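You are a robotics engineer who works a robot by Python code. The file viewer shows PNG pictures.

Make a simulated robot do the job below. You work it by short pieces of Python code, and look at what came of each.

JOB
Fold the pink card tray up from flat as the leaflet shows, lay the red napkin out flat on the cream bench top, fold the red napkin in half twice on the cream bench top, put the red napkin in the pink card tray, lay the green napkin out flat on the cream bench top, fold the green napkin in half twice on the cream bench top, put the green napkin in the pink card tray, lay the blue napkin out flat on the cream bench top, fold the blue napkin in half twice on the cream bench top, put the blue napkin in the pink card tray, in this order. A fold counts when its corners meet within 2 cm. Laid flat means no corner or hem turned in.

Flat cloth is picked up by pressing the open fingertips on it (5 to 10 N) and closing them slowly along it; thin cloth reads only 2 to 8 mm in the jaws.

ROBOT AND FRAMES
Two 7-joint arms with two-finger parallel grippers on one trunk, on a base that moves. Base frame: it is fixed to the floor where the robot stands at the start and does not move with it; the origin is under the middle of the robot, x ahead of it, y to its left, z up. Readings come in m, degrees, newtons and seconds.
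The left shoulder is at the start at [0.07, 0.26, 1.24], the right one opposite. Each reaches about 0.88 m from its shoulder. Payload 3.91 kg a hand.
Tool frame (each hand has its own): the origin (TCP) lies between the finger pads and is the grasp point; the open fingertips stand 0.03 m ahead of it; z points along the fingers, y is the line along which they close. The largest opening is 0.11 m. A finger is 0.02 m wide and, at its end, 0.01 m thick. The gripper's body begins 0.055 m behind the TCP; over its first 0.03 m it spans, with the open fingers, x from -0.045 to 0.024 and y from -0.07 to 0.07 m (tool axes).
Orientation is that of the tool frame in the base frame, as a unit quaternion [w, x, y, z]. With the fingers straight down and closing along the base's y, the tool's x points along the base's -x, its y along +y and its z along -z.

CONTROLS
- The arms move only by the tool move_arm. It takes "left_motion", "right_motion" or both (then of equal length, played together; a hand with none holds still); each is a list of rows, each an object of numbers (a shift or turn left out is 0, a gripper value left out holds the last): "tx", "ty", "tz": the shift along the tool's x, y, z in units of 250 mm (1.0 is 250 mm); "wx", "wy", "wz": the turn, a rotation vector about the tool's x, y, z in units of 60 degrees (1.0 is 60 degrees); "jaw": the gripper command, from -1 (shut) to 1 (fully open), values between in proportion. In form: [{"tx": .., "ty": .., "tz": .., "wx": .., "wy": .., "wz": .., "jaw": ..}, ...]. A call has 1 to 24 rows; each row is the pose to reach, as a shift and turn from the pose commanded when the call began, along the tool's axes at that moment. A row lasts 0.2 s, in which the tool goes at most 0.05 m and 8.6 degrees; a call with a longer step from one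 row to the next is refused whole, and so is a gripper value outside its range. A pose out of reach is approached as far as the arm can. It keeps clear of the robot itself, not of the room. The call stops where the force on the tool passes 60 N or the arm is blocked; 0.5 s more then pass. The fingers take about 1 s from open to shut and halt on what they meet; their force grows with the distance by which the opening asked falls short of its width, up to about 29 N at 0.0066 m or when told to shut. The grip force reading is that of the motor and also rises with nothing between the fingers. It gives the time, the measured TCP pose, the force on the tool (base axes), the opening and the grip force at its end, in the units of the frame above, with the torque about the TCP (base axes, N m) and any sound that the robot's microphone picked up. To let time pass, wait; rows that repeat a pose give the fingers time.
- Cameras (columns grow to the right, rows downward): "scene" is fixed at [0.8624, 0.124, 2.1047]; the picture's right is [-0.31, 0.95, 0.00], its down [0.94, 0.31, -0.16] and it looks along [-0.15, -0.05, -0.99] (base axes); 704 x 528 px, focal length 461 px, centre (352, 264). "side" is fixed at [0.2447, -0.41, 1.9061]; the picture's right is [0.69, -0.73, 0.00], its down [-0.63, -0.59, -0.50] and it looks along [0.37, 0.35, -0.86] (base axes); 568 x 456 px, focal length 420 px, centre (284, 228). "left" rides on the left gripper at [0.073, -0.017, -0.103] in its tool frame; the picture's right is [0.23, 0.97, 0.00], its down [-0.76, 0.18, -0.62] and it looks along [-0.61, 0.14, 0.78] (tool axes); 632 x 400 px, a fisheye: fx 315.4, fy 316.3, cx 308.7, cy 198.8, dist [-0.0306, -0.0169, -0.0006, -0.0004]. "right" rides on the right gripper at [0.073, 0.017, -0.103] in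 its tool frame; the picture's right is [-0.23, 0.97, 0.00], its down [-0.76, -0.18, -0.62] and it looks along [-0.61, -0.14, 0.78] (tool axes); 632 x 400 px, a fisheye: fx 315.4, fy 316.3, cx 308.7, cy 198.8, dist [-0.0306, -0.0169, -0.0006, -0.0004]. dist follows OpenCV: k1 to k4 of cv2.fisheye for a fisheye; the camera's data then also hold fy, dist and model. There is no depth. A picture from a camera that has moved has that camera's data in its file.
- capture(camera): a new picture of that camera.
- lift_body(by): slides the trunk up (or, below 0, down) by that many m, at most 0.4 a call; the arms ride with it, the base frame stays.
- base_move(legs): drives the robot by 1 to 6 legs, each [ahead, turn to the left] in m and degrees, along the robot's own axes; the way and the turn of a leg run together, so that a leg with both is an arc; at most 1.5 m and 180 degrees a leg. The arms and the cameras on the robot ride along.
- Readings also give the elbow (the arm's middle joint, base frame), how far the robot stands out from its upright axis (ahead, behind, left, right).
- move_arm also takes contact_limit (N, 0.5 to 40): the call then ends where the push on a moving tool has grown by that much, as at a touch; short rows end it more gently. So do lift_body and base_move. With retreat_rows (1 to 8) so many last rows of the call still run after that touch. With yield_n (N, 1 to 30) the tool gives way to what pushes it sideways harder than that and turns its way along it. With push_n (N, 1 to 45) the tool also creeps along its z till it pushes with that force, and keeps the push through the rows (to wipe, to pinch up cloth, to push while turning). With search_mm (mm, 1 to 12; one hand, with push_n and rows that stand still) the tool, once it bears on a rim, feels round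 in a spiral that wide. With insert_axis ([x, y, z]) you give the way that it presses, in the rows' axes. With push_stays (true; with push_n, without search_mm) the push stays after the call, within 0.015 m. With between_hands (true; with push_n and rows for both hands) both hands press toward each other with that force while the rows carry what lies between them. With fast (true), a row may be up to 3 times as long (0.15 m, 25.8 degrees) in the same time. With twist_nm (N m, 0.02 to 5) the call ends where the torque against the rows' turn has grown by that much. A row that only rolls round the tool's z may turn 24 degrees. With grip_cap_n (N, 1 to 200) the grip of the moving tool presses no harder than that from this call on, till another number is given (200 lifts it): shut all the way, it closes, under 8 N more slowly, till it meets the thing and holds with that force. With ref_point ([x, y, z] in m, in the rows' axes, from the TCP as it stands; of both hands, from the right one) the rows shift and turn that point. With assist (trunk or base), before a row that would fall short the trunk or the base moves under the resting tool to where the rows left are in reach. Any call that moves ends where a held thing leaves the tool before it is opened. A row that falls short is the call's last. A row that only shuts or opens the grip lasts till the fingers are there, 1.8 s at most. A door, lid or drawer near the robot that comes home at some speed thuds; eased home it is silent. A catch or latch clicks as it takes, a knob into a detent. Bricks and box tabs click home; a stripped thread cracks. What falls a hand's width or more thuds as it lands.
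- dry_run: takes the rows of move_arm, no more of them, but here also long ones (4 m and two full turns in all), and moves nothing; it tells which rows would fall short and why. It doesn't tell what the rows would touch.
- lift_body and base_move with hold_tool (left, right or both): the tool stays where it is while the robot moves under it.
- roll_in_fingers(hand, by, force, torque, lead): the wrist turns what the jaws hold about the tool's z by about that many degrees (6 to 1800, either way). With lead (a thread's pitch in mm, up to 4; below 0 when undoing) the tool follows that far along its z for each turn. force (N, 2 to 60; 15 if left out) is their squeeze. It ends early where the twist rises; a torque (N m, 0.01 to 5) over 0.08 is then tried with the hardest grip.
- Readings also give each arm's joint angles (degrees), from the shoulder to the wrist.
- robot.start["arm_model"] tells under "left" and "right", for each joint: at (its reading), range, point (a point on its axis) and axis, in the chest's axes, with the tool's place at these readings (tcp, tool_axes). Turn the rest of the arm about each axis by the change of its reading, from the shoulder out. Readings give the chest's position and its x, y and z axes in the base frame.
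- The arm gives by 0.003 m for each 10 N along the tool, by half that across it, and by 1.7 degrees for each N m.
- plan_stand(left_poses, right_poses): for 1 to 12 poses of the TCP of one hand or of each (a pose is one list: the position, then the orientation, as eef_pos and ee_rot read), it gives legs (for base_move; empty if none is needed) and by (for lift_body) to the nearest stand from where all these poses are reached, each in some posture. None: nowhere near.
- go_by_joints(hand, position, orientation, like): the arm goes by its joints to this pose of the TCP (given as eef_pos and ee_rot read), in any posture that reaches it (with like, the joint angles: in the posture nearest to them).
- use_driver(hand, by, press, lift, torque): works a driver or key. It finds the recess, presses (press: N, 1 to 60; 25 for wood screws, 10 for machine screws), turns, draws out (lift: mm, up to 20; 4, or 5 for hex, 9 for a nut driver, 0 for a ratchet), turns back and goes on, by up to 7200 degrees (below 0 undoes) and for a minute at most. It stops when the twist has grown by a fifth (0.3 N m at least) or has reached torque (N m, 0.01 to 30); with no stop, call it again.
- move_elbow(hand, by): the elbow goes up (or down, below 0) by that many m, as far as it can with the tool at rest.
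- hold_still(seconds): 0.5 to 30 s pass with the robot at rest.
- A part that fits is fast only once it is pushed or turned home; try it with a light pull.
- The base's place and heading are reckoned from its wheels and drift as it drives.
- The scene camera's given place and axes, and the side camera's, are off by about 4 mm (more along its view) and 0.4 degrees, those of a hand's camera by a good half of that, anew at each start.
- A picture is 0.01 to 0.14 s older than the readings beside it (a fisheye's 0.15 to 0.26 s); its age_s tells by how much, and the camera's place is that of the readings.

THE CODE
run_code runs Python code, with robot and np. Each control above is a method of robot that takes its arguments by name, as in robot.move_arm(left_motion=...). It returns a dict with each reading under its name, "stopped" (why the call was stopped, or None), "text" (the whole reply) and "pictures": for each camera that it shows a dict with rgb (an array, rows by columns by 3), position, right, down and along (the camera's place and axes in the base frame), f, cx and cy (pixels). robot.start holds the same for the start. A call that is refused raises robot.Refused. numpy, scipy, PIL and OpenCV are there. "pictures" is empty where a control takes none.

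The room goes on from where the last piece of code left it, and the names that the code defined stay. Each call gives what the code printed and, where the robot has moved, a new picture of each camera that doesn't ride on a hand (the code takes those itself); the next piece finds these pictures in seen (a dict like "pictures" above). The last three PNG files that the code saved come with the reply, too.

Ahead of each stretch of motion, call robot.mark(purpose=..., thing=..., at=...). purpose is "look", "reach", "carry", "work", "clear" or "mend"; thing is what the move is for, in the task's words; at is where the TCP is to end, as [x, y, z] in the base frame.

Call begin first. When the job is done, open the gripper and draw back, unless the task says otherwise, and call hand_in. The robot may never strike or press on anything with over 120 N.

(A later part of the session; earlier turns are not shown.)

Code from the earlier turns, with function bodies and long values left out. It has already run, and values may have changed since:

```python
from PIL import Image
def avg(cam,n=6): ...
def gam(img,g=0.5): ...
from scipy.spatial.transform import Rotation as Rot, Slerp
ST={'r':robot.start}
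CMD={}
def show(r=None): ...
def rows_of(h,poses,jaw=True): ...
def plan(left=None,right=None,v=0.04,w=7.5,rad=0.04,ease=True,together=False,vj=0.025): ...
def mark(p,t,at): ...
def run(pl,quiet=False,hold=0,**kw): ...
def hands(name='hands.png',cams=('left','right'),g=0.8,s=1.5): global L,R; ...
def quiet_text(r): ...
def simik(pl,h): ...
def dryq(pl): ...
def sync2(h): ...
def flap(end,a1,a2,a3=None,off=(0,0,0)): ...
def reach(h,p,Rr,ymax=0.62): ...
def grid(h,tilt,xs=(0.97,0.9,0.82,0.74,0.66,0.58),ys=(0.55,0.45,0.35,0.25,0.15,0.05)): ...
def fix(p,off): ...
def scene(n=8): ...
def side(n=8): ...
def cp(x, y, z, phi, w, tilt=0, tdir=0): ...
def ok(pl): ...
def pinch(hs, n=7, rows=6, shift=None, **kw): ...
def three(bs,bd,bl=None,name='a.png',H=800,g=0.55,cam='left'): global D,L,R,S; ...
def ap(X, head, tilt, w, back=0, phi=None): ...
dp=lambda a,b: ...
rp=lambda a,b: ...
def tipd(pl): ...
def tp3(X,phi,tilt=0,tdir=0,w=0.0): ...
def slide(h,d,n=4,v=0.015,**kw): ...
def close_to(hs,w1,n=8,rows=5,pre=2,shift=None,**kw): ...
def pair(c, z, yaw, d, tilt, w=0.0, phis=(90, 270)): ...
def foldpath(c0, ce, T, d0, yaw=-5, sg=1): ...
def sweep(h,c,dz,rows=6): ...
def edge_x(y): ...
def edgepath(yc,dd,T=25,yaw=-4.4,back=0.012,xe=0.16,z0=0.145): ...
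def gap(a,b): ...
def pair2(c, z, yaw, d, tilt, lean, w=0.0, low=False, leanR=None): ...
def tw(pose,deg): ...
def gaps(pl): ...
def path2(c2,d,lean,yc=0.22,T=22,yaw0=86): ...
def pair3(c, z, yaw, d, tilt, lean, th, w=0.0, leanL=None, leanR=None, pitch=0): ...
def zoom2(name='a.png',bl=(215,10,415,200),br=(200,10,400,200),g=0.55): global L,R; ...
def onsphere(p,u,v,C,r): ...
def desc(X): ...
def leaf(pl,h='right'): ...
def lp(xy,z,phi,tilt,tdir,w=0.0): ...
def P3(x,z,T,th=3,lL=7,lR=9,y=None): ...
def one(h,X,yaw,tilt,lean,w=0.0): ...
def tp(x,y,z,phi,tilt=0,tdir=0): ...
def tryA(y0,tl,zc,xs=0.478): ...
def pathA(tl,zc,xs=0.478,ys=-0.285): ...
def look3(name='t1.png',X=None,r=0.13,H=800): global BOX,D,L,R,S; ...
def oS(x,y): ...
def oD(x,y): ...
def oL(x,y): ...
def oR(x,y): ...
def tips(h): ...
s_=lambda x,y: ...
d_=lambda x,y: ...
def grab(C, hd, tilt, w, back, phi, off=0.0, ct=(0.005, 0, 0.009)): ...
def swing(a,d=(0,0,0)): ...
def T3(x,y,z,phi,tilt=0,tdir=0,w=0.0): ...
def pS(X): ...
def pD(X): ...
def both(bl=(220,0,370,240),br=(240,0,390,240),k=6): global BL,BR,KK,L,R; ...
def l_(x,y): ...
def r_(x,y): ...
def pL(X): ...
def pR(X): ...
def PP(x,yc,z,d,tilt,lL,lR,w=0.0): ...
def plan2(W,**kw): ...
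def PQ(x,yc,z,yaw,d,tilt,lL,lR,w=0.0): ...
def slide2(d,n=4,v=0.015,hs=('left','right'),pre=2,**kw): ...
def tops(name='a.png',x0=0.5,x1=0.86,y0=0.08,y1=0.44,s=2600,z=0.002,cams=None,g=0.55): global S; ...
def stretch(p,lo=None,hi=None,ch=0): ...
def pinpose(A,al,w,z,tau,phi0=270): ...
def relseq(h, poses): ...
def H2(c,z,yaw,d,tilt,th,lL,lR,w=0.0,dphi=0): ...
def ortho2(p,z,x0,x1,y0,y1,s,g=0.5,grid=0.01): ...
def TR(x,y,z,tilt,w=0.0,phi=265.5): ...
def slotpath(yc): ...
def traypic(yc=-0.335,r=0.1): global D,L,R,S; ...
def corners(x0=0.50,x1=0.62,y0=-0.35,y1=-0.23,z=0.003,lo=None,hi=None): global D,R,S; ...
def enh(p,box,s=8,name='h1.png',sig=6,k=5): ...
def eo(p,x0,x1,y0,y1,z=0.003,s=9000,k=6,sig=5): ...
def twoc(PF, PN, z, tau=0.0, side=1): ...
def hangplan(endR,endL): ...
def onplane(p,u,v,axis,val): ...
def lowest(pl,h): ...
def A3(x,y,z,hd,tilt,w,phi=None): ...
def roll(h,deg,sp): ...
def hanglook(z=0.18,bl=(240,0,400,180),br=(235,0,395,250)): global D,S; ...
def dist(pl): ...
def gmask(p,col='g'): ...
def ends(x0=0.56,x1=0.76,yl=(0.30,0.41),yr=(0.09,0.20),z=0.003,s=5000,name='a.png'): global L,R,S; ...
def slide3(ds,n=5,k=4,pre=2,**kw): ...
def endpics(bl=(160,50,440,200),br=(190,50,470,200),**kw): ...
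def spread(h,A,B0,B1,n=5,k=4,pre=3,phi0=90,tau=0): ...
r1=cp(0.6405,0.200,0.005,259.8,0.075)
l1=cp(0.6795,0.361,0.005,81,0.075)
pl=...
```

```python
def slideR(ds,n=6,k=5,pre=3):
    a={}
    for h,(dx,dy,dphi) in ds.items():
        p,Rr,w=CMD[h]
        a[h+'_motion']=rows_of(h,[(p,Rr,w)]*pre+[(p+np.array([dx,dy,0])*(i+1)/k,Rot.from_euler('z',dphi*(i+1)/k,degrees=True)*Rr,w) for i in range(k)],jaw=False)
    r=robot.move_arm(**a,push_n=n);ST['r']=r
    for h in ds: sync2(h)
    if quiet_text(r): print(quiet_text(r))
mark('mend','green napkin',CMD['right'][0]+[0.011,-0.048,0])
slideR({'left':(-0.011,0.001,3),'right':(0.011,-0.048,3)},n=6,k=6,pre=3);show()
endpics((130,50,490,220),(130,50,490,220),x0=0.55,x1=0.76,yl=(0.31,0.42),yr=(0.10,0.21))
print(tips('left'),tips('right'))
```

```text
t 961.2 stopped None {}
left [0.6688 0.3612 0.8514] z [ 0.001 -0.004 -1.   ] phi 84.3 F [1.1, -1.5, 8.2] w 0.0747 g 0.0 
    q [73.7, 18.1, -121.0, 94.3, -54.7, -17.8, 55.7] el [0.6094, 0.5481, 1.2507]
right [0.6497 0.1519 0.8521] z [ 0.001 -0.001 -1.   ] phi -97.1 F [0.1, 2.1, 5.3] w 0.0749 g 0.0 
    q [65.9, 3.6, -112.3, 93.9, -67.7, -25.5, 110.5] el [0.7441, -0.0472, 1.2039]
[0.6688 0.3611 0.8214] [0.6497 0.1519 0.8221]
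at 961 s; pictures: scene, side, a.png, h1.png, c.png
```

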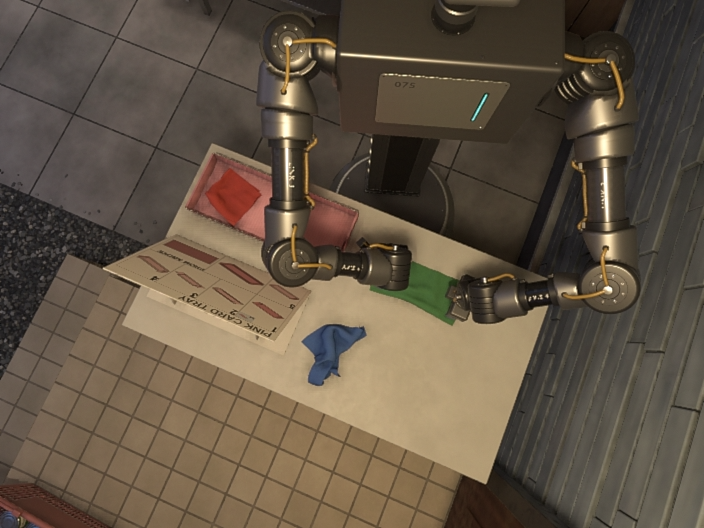

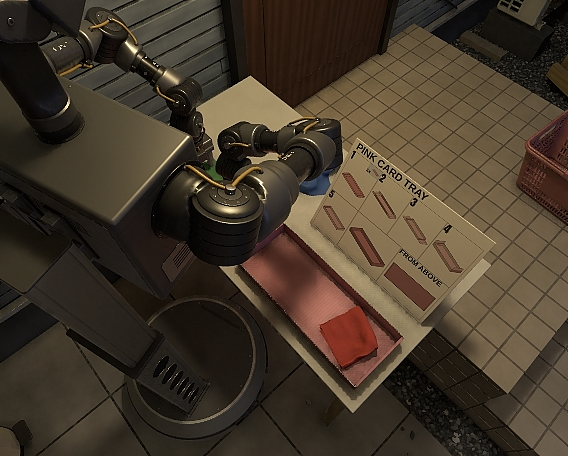

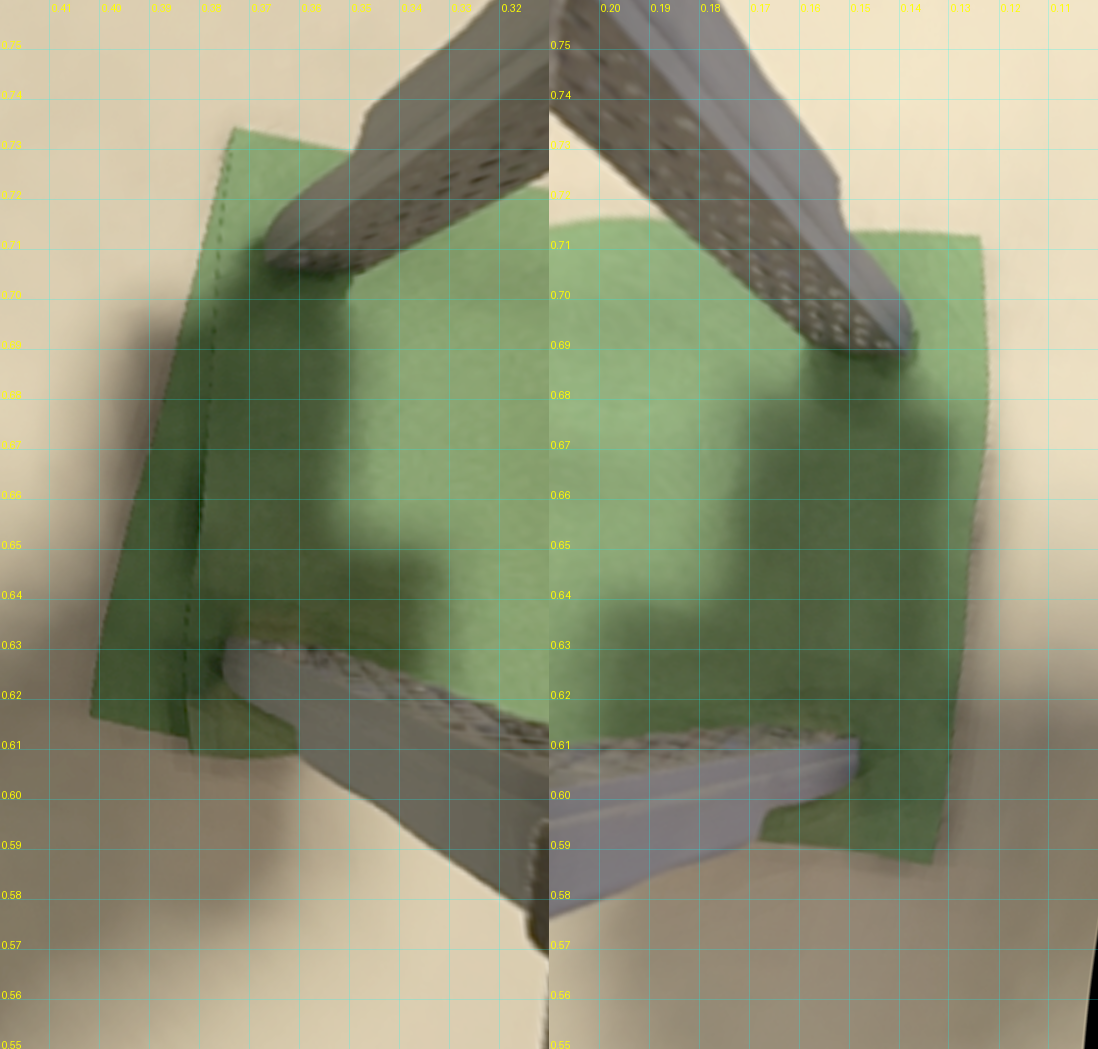

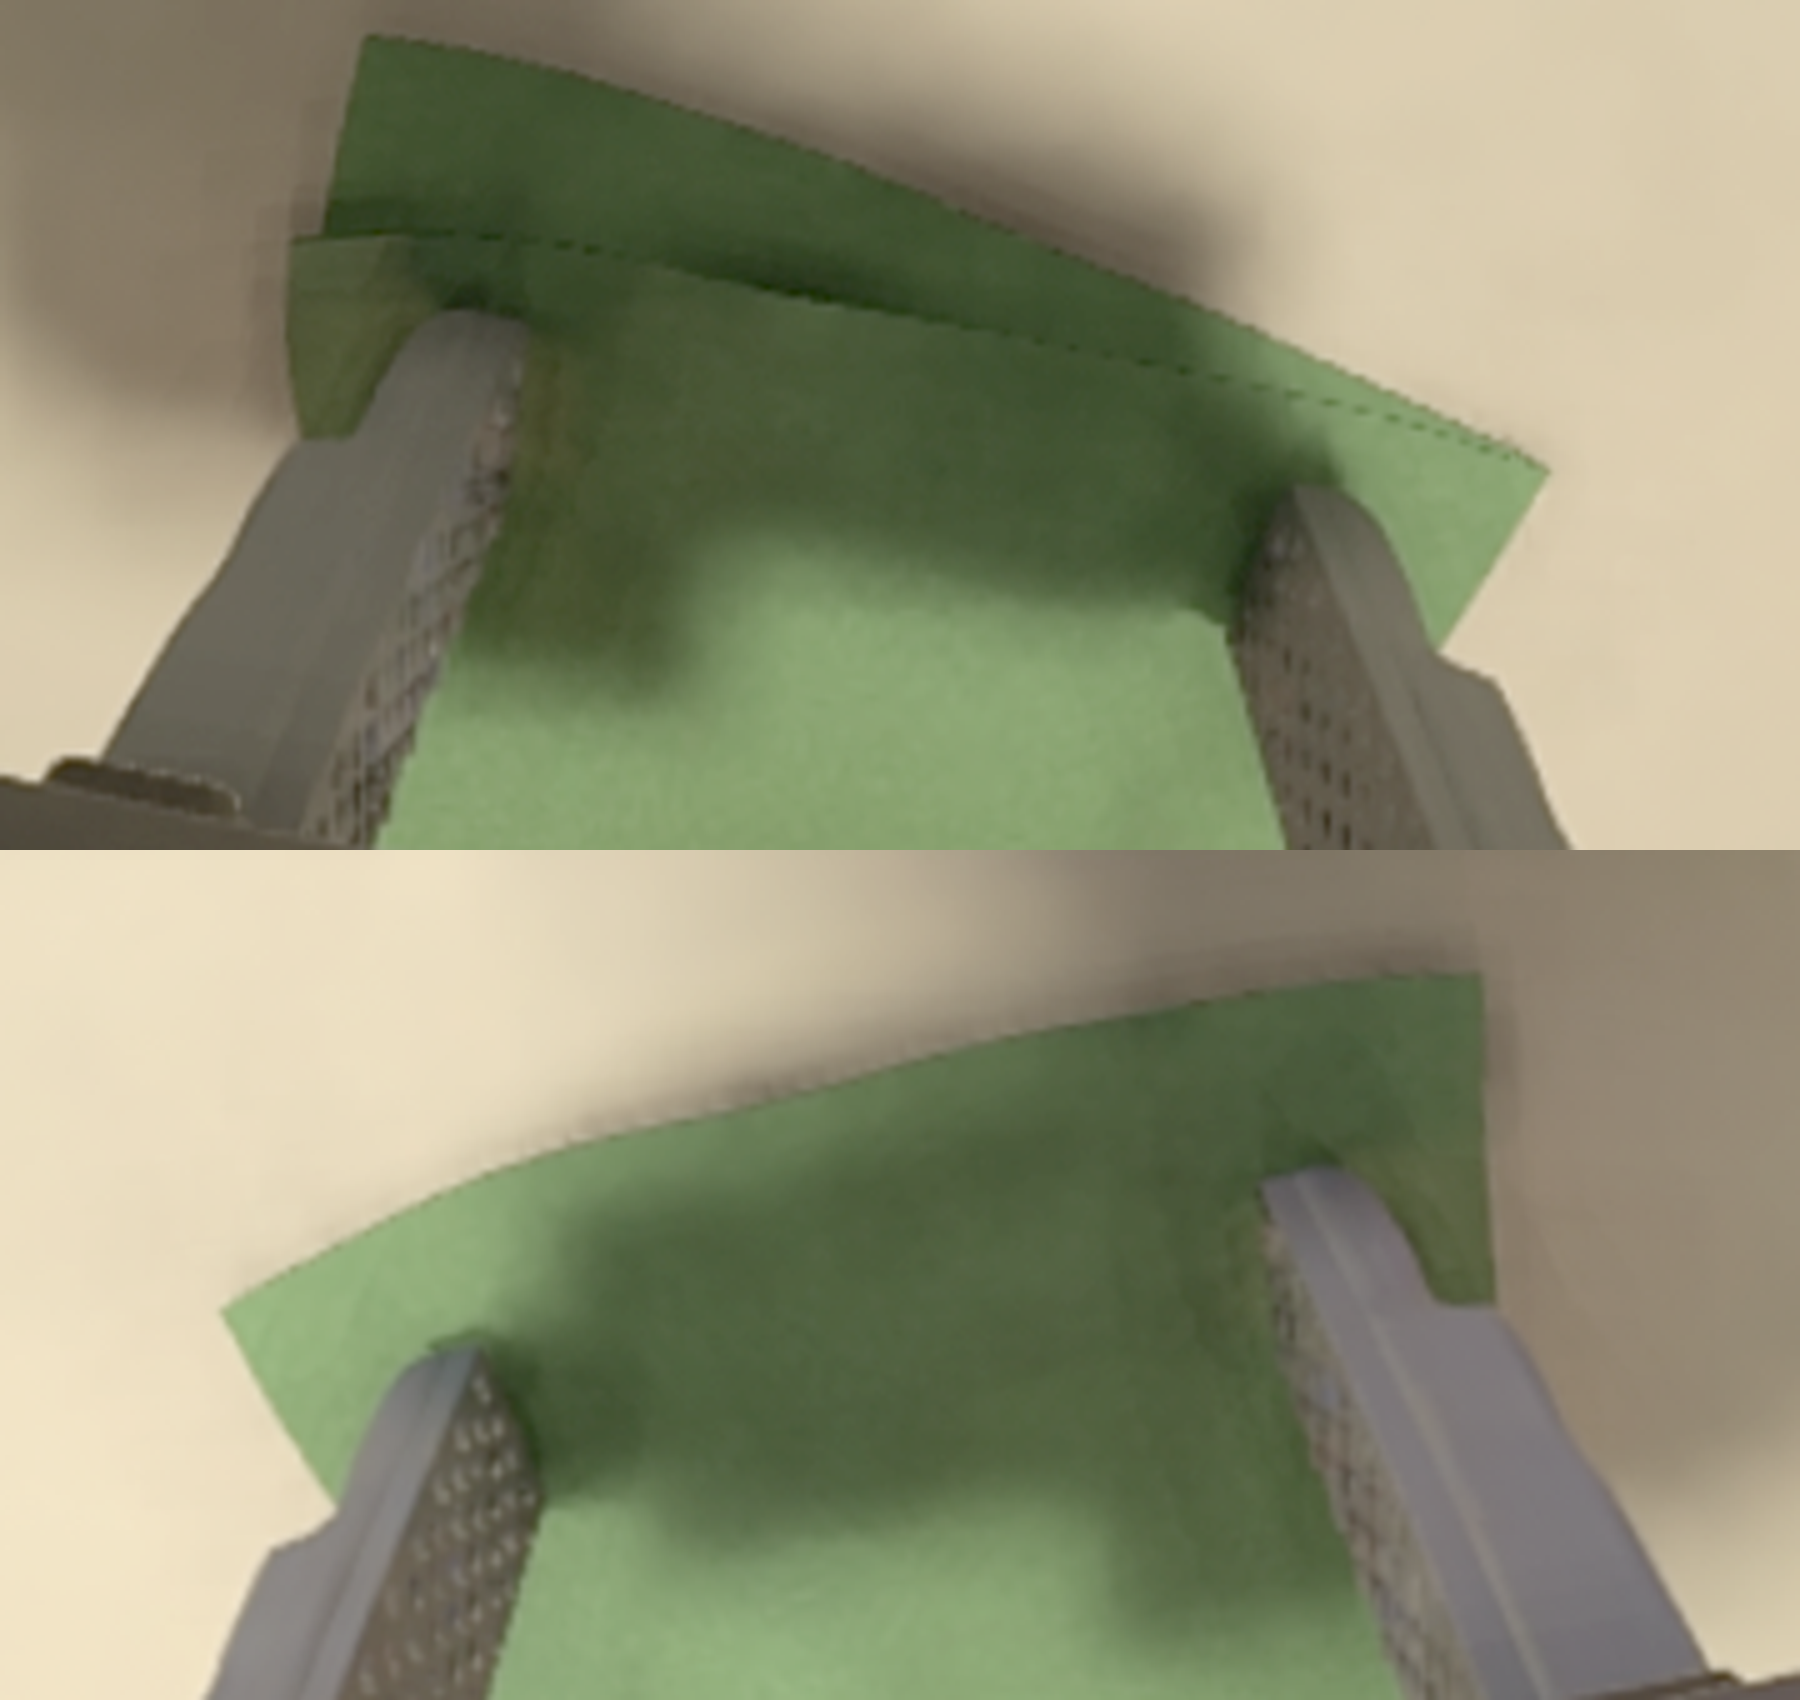

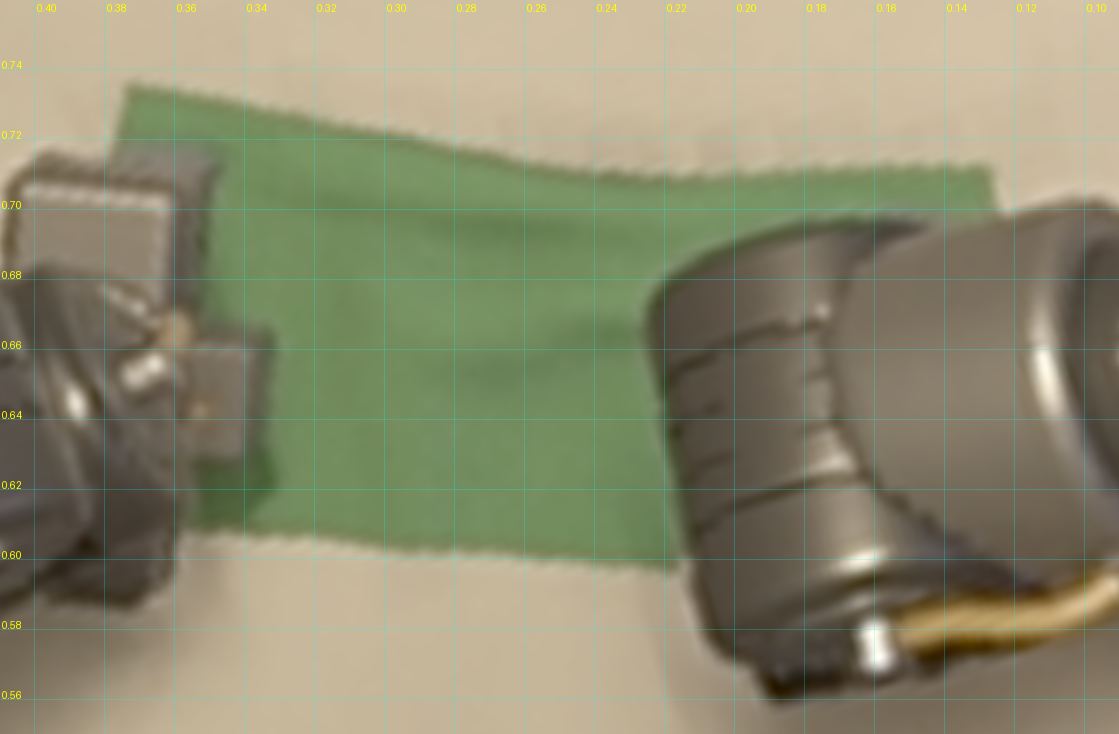

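```python
print(robot.start['arm_model']['left']['range'])
sync2('left');sync2('right')
c2=np.array([0.660,0.253]);d2=0.100
for yaw,lean,tww in ((85,7,-4),(85,6,-6),(85,5,-8),(80,7,0),(80,5,0)):
    a,b=pair2(c2,0.005,yaw,d2,0,lean,0.058,True);a=tw(a,tww)
    a1,b1=pair2(c2,0.045,yaw-10,d2+0.012,0,lean,0.058,True)
    plA=plan(left=[cp(0.668,0.361,0.03,84,0.075),cp(0.63,0.335,0.06,125,0.065),a1,a],right=[cp(0.65,0.152,0.03,263,0.075),cp(0.69,0.17,0.06,305,0.065),b1,b],together=True,v=0.03,w=8,rad=0.02)
    s=simik(plA,'left')
    print(yaw,lean,tww,gaps(plA),gap(a,b).round(3),dryq(plA)[:200],s[0].max(),s[1])
```

```text
[[-66.0, 170.0], [-23.0, 147.0], [-147.0, 147.0], [2.0, 144.0], [-84.0, 84.0], [-115.0, 115.0], [-172.0, 172.0]]
85 7 -4 0.027 0.027 every row is in reach 0.55 [  64.   10. -113.  105.  -68.  -39.  162.]
85 6 -6 0.021 0.021 every row is in reach 0.55 [  64.    9. -113.  105.  -68.  -37.  159.]
85 5 -8 0.016 0.016 every row is in reach 0.55 [  64.    9. -113.  104.  -68.  -36.  157.]
80 7 0 0.031 0.031 every row is in reach 0.55 [  63.   11. -112.  106.  -67.  -39.  159.]
80 5 0 0.025 0.025 every row is in reach 0.55 [  64.   10. -112.  104.  -68.  -36.  159.]
at 961 s; pictures: scene, side
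```

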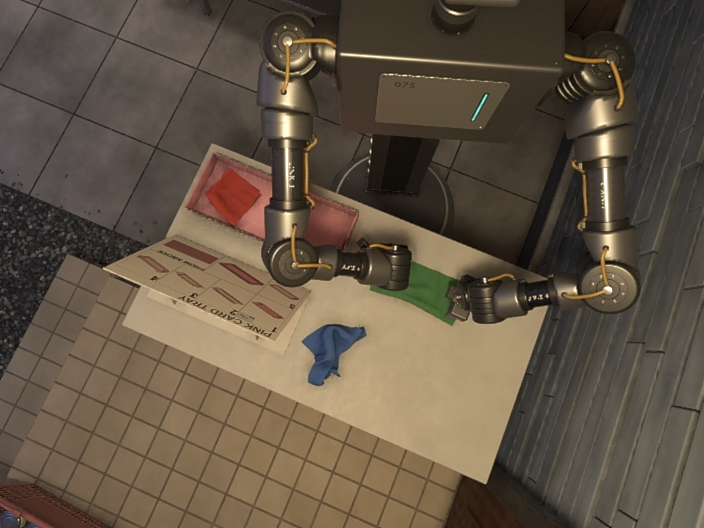

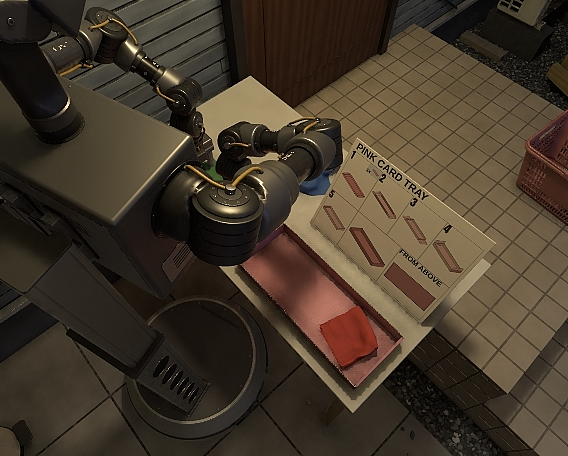

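```python
pl=plan(left=[cp(0.668,0.361,0.03,84,0.075),cp(0.625,0.355,0.06,140,0.06)],right=[cp(0.65,0.152,0.03,263,0.075),cp(0.70,0.175,0.06,320,0.062)],together=True,v=0.03,w=8,rad=0.02)
print(gaps(pl))
if ok(pl):
    mark('reach','green napkin',pl['right'][-1][0]);run(pl)
    L=avg('left',12);R=avg('right',10);S=scene(8)
    ims=[ortho2(p,0.003,0.56,0.75,0.10,0.42,4200,0.5,0.01) for p in (L,R)]
    im=Image.new('RGB',(ims[0].width,ims[0].height*2));im.paste(ims[0],(0,0));im.paste(ims[1],(0,ims[0].height));im.save('a.png')
    hands('h1.png',s=2,g=0.55)
    ortho2(S,0.003,0.55,0.76,0.10,0.42,3500,0.6,0.02).save('c.png')
```

```text
0.083
t 963.8 stopped None {}
left [0.6238 0.3555 0.9106] z [-0.005  0.004 -1.   ] phi 139.9 F [-0.4, -0.4, 0.3] w 0.0594 g 0.0 
    q [74.3, 22.7, -112.0, 111.2, -68.7, -23.2, 123.4] el [0.5966, 0.5719, 1.261]
right [0.7025 0.1745 0.9087] z [-0.008 -0.005 -1.   ] phi -40.0 F [0.0, -0.2, -0.4] w 0.0617 g 0.1 
    q [78.0, 1.1, -115.5, 92.3, -64.9, -12.6, 54.6] el [0.7649, -0.0233, 1.278]
at 964 s; pictures: scene, side, a.png, h1.png, c.png
```

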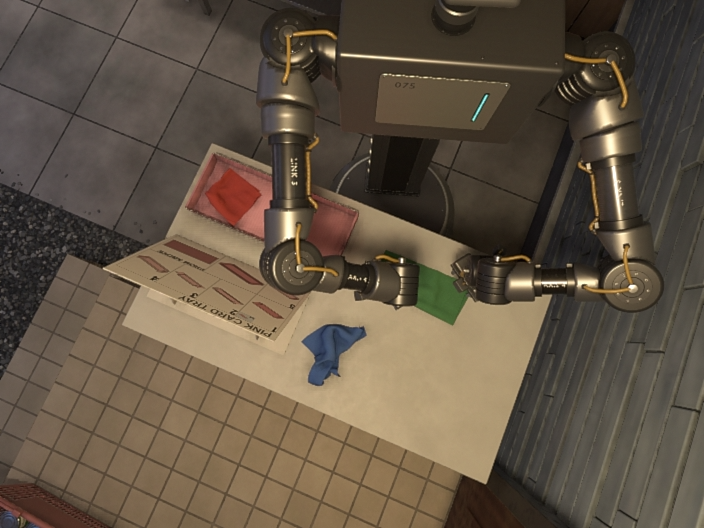

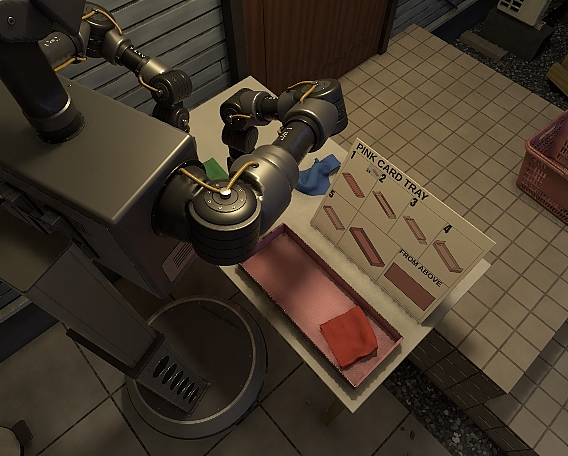

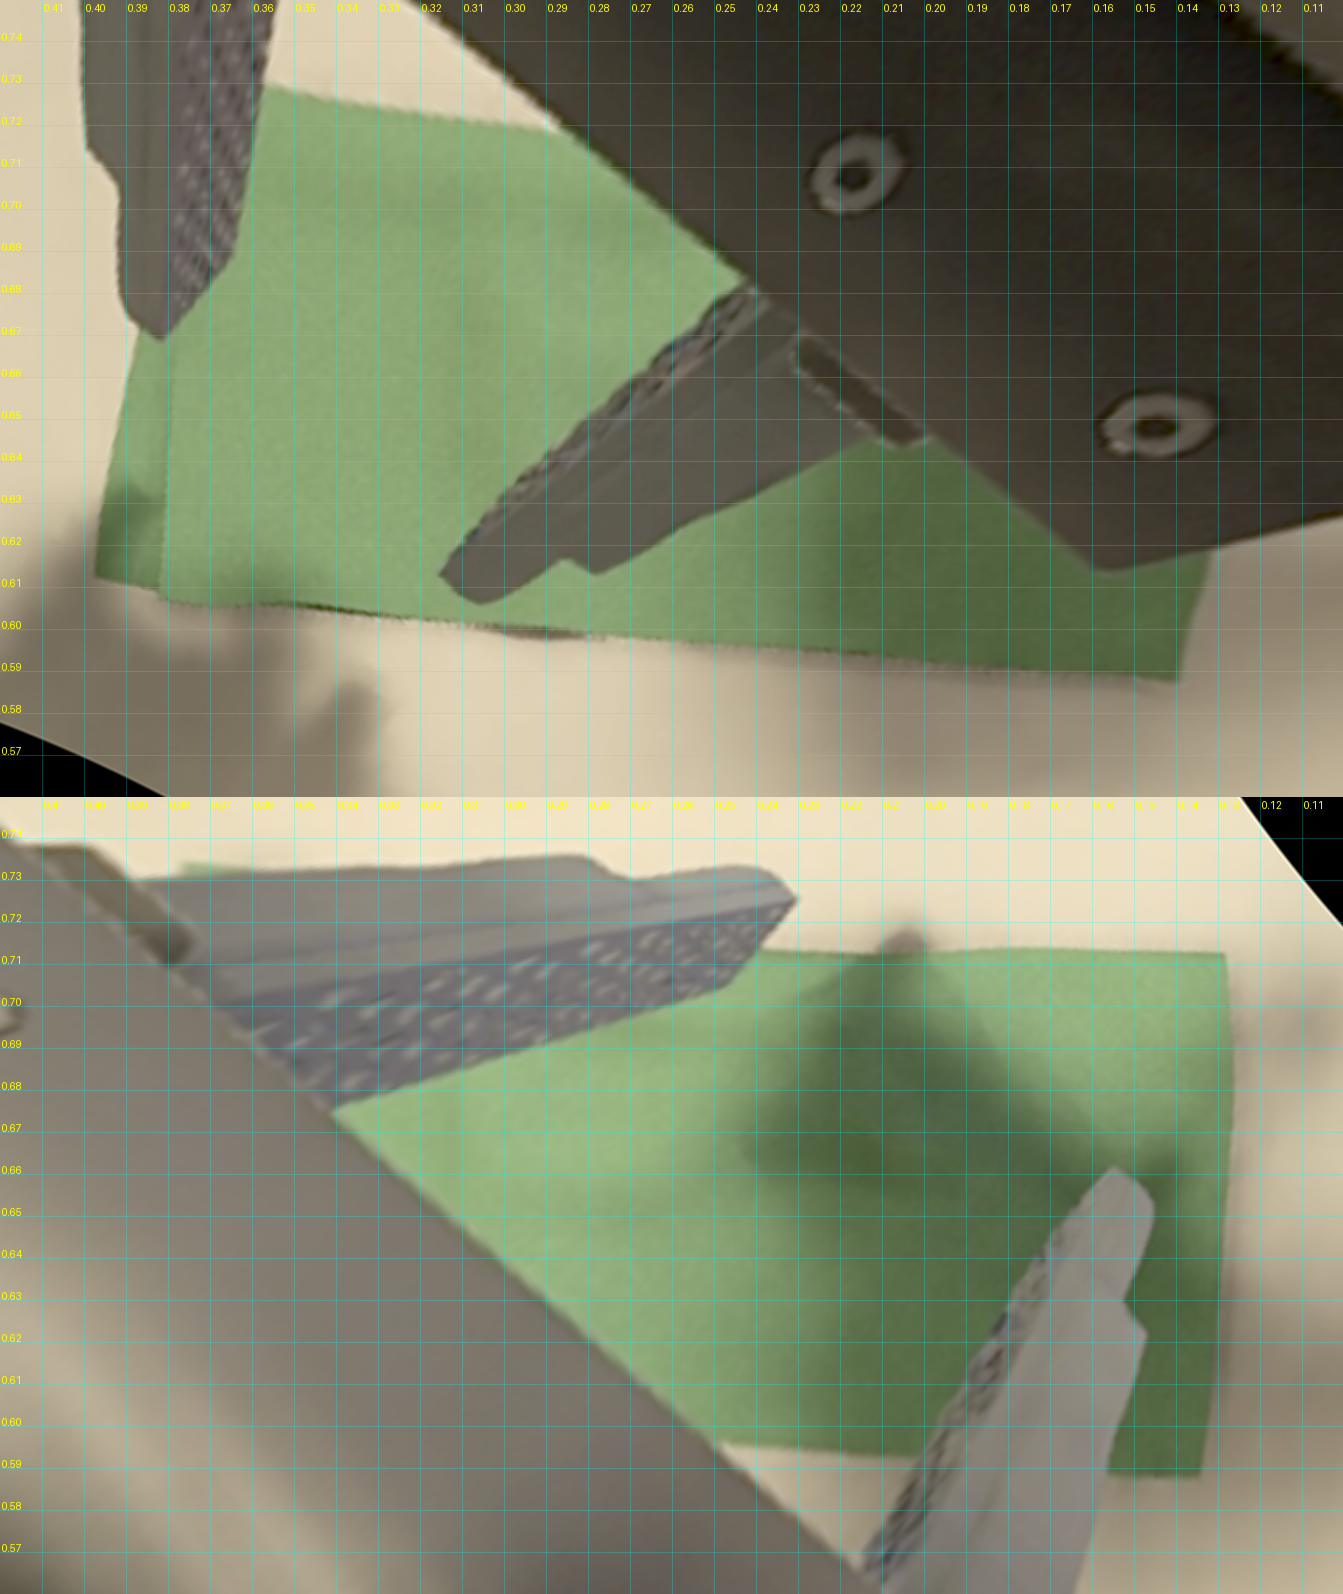

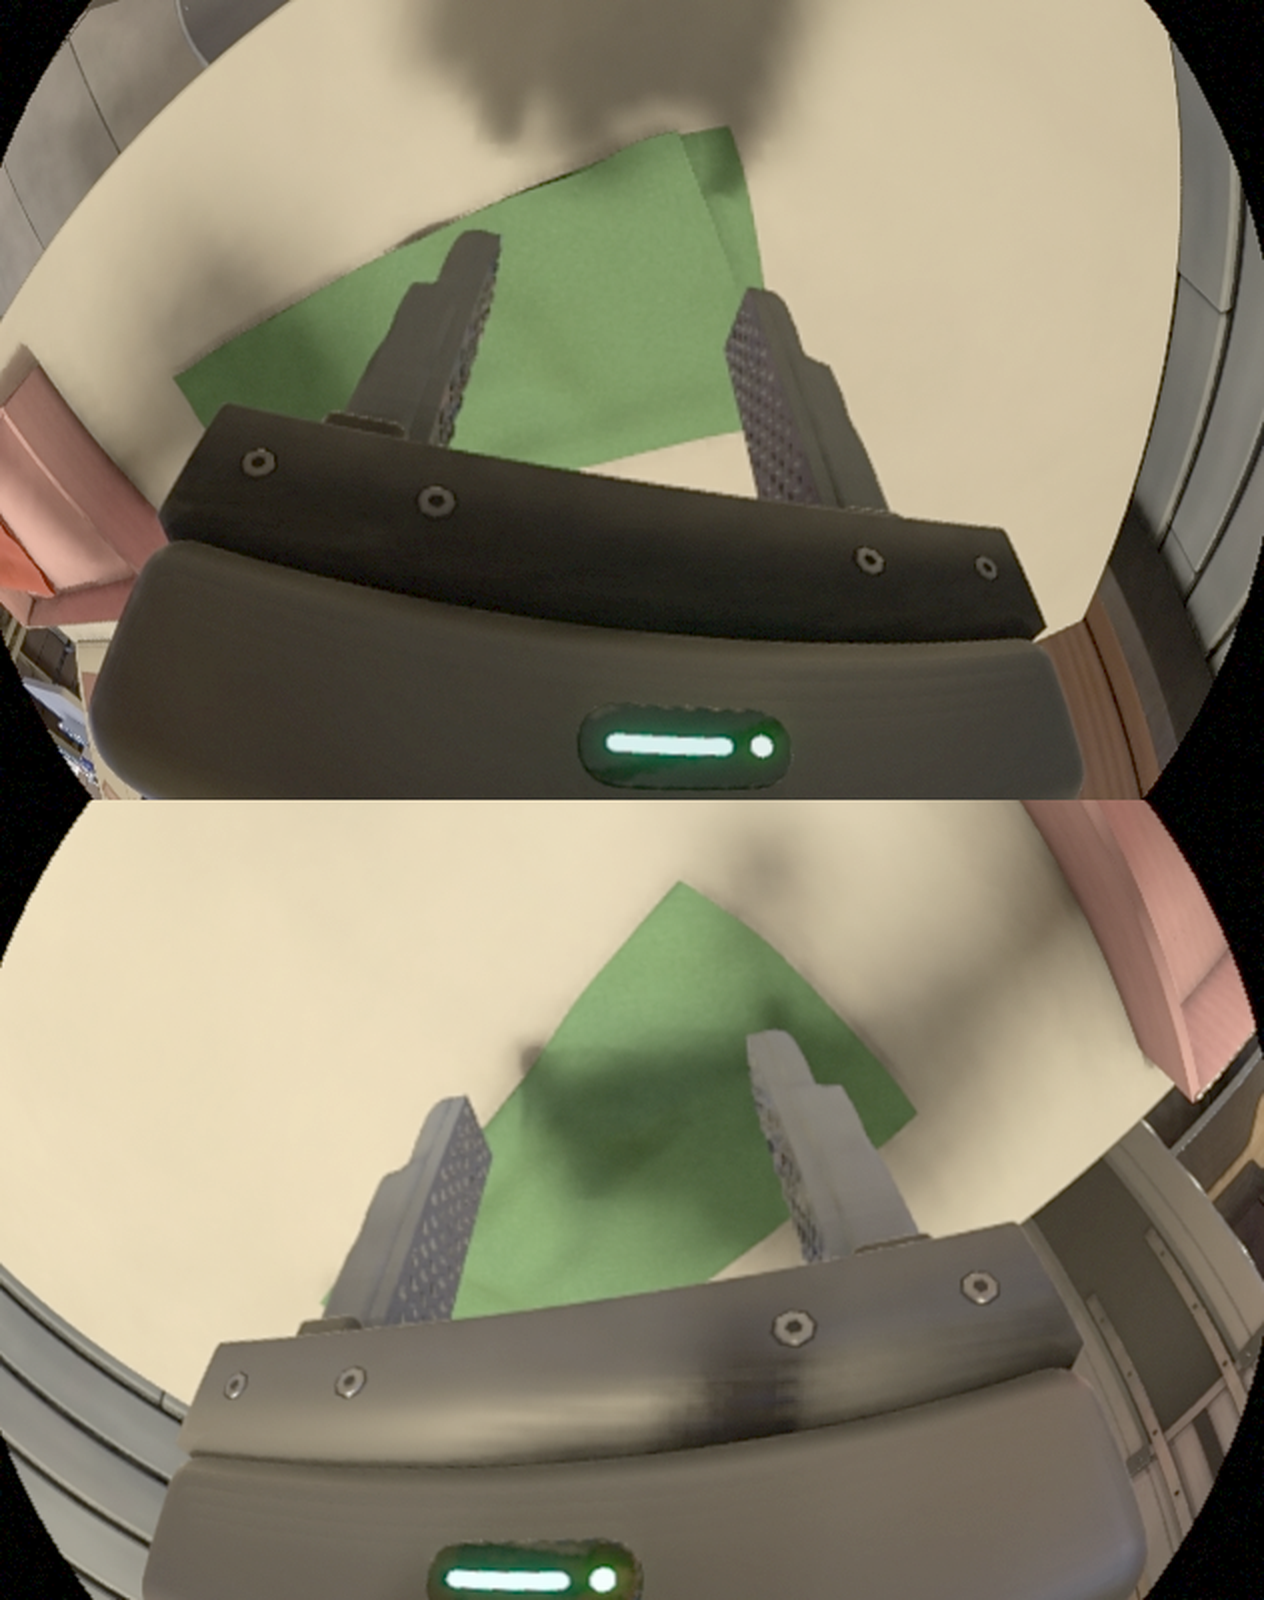

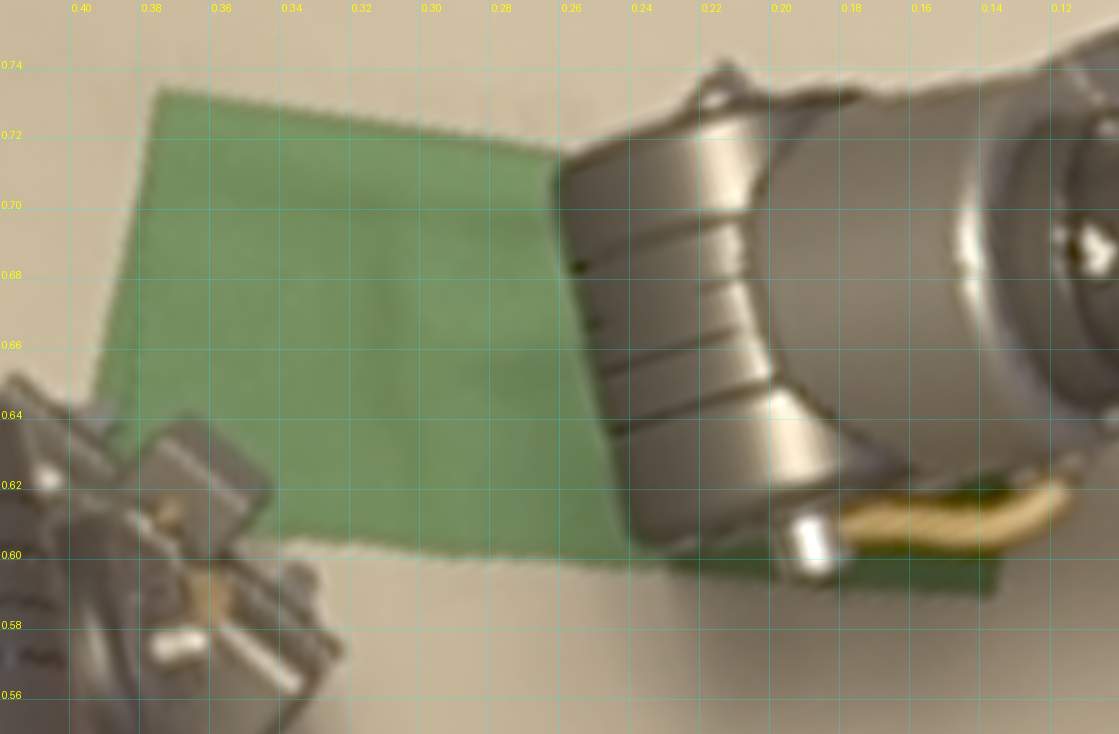

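```python
LN=8.5
a=cp(0.616,0.256,0.005,173,0.068,LN,-7);b=cp(0.708,0.258,0.02,354.5,0.058,LN,174.5)
a1=cp(0.613,0.275,0.045,166,0.068,LN,-10);b1=cp(0.715,0.235,0.05,346,0.058,LN,170)
pl=plan(left=[a1,a],right=[b1,b],together=True,v=0.028,w=7,rad=0.02)
s=simik(pl,'left');print(gaps(pl),gap(a,cp(0.708,0.258,0.002,354.5,0.058,LN,174.5)),s[0].max(),s[1])
if ok(pl) and gaps(pl)>=0.02:
    mark('reach','green napkin',a[0]);run(pl)
    def mid(name='a.png'):
        global L,R
        L=avg('left',10);R=avg('right',8)
        ims=[ortho2(L,0.003,0.57,0.67,0.11,0.42,5800,0.5,0.01),ortho2(R,0.003,0.65,0.75,0.11,0.42,5800,0.5,0.01)]
        im=Image.new('RGB',(ims[0].width,ims[0].height*2));im.paste(ims[1],(0,0));im.paste(ims[0],(0,ims[0].height));im.save(name)
        Image.fromarray(gam(L['rgb'],0.5)).crop((70,60,550,230)).resize((1920,680),Image.LANCZOS).save('h1.png')
        print(tips('left'),tips('right'),[ST['r'][h+k] for h in ('left','right') for k in ('_width','_contact_force')])
    mid()
```

```text
0.028 0.026081117810920127 0.57 [  63.   10. -112.  105.  -68.  -40.  163.]
t 966.0 stopped None {}
left [0.6093 0.2576 0.8561] z [ 0.141 -0.019 -0.99 ] phi 173.0 F [-0.5, 0.3, 0.7] w 0.0676 g 0.1 
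    q [63.0, 10.0, -111.7, 105.2, -68.6, -40.2, 163.1] el [0.6071, 0.4907, 1.1875]
right [0.7142 0.2573 0.8694] z [-0.151  0.009 -0.988] phi -5.7 F [-0.5, -0.5, -0.3] w 0.0582 g 0.1 
    q [75.3, -13.1, -124.0, 62.7, -55.3, 9.0, 9.5] el [0.7216, 0.0522, 1.2626]
[0.6135 0.257  0.8264] [0.7097 0.2576 0.8397] [0.0676, [-0.5, 0.3, 0.7], 0.0582, [-0.5, -0.5, -0.3]]
at 966 s; pictures: scene, side, a.png, h1.png
```

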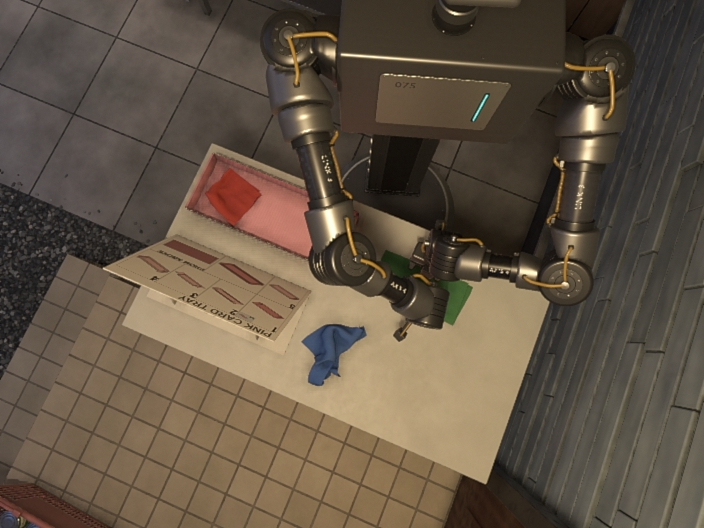

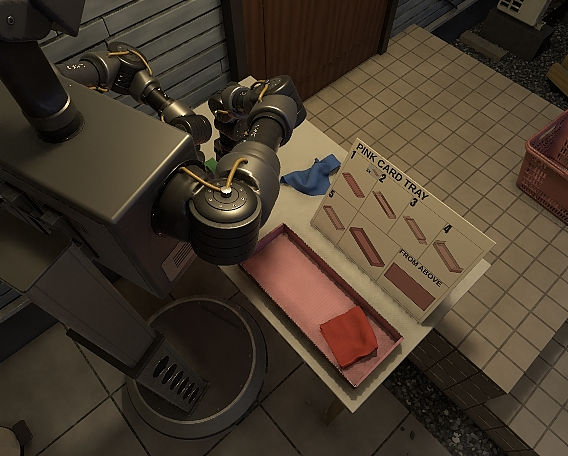

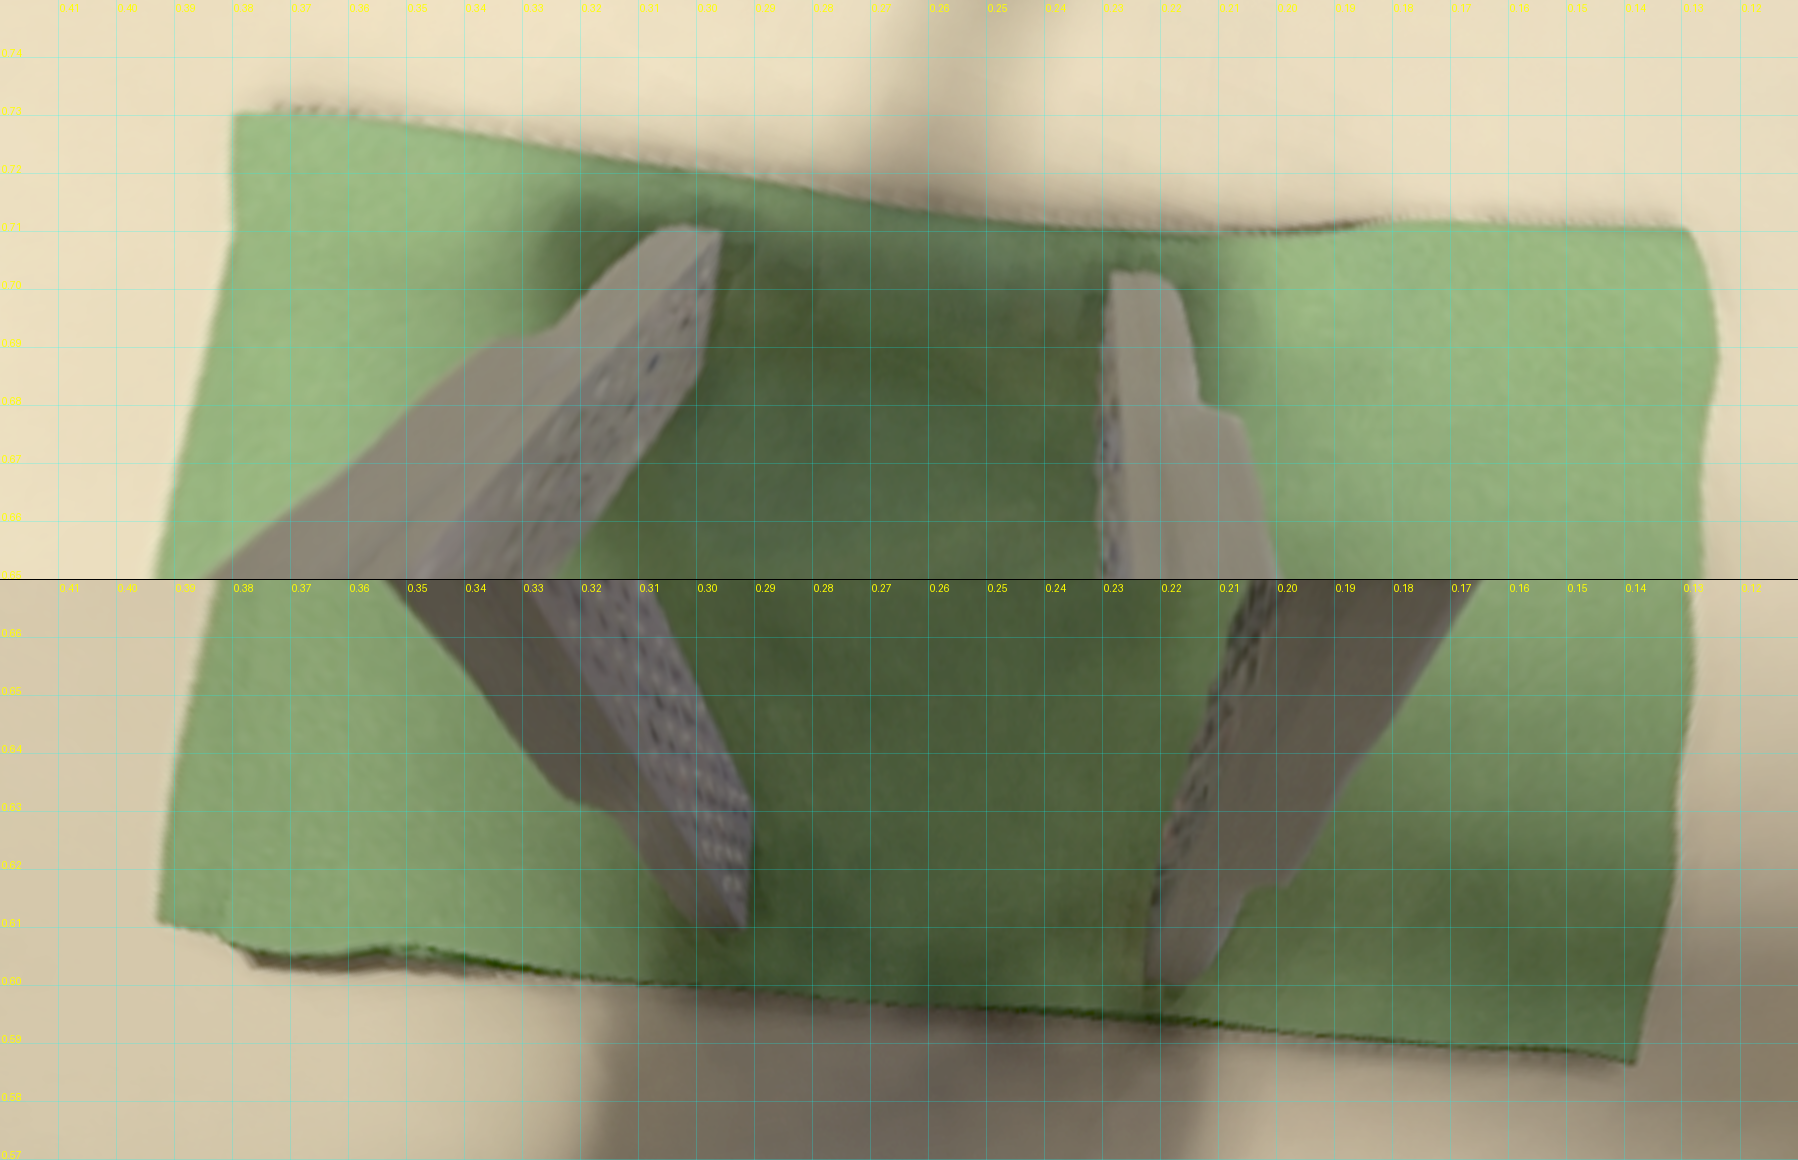

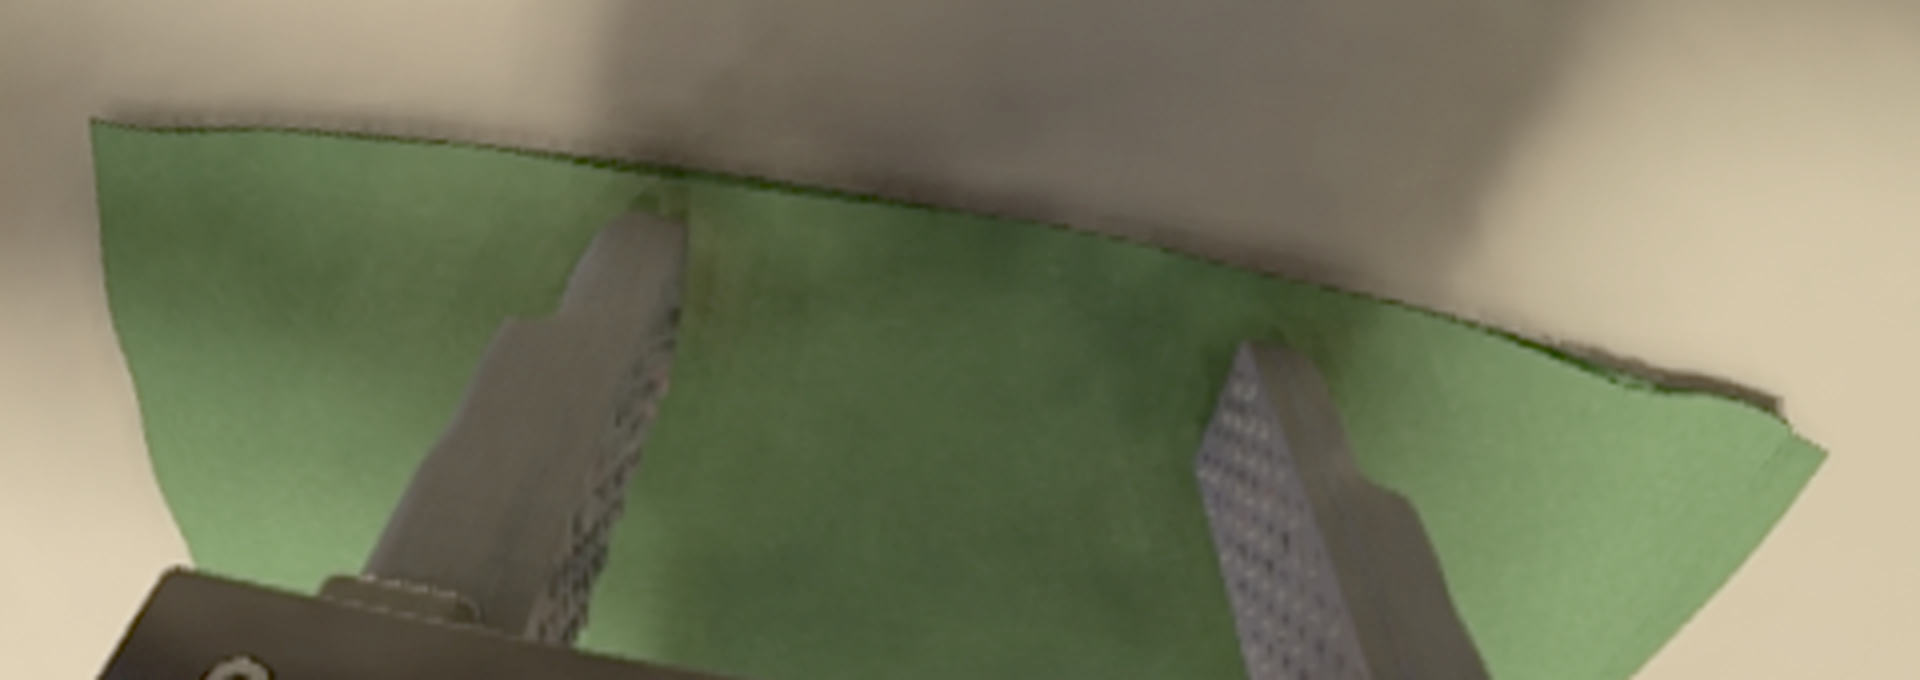

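```python
a=cp(0.617,0.2555,0.003,173,0.060,LN,-7)
mark('work','fold the green napkin in half again',a[0])
run(plan(left=[a],v=0.01),quiet=True)
ev=np.array([np.cos(np.radians(84)),np.sin(np.radians(84)),0]);dl=0.011
p,Rr,w=CMD['left']
seq=[(p,Rr,w)]*3+[(p+ev*dl/2*f,Rr,w-dl*f) for f in (0.33,0.67,1)]+[(p+ev*dl/2,Rr,w-dl)]
dn=[float(x) for x in Rr.inv().apply([0,0,-1])]
r=robot.move_arm(left_motion=rows_of('left',seq),push_n=6,insert_axis=dn);ST['r']=r;CMD['left'][2]=w-dl;sync2('left');print(quiet_text(r))
mid()
```

```text
[]
[0.6156 0.26   0.8233] [0.7102 0.2563 0.8381] [0.0475, [-1.1, -1.3, 6.3], 0.0582, [0.2, 0.3, -0.5]]
at 968 s; pictures: scene, side, a.png, h1.png
```

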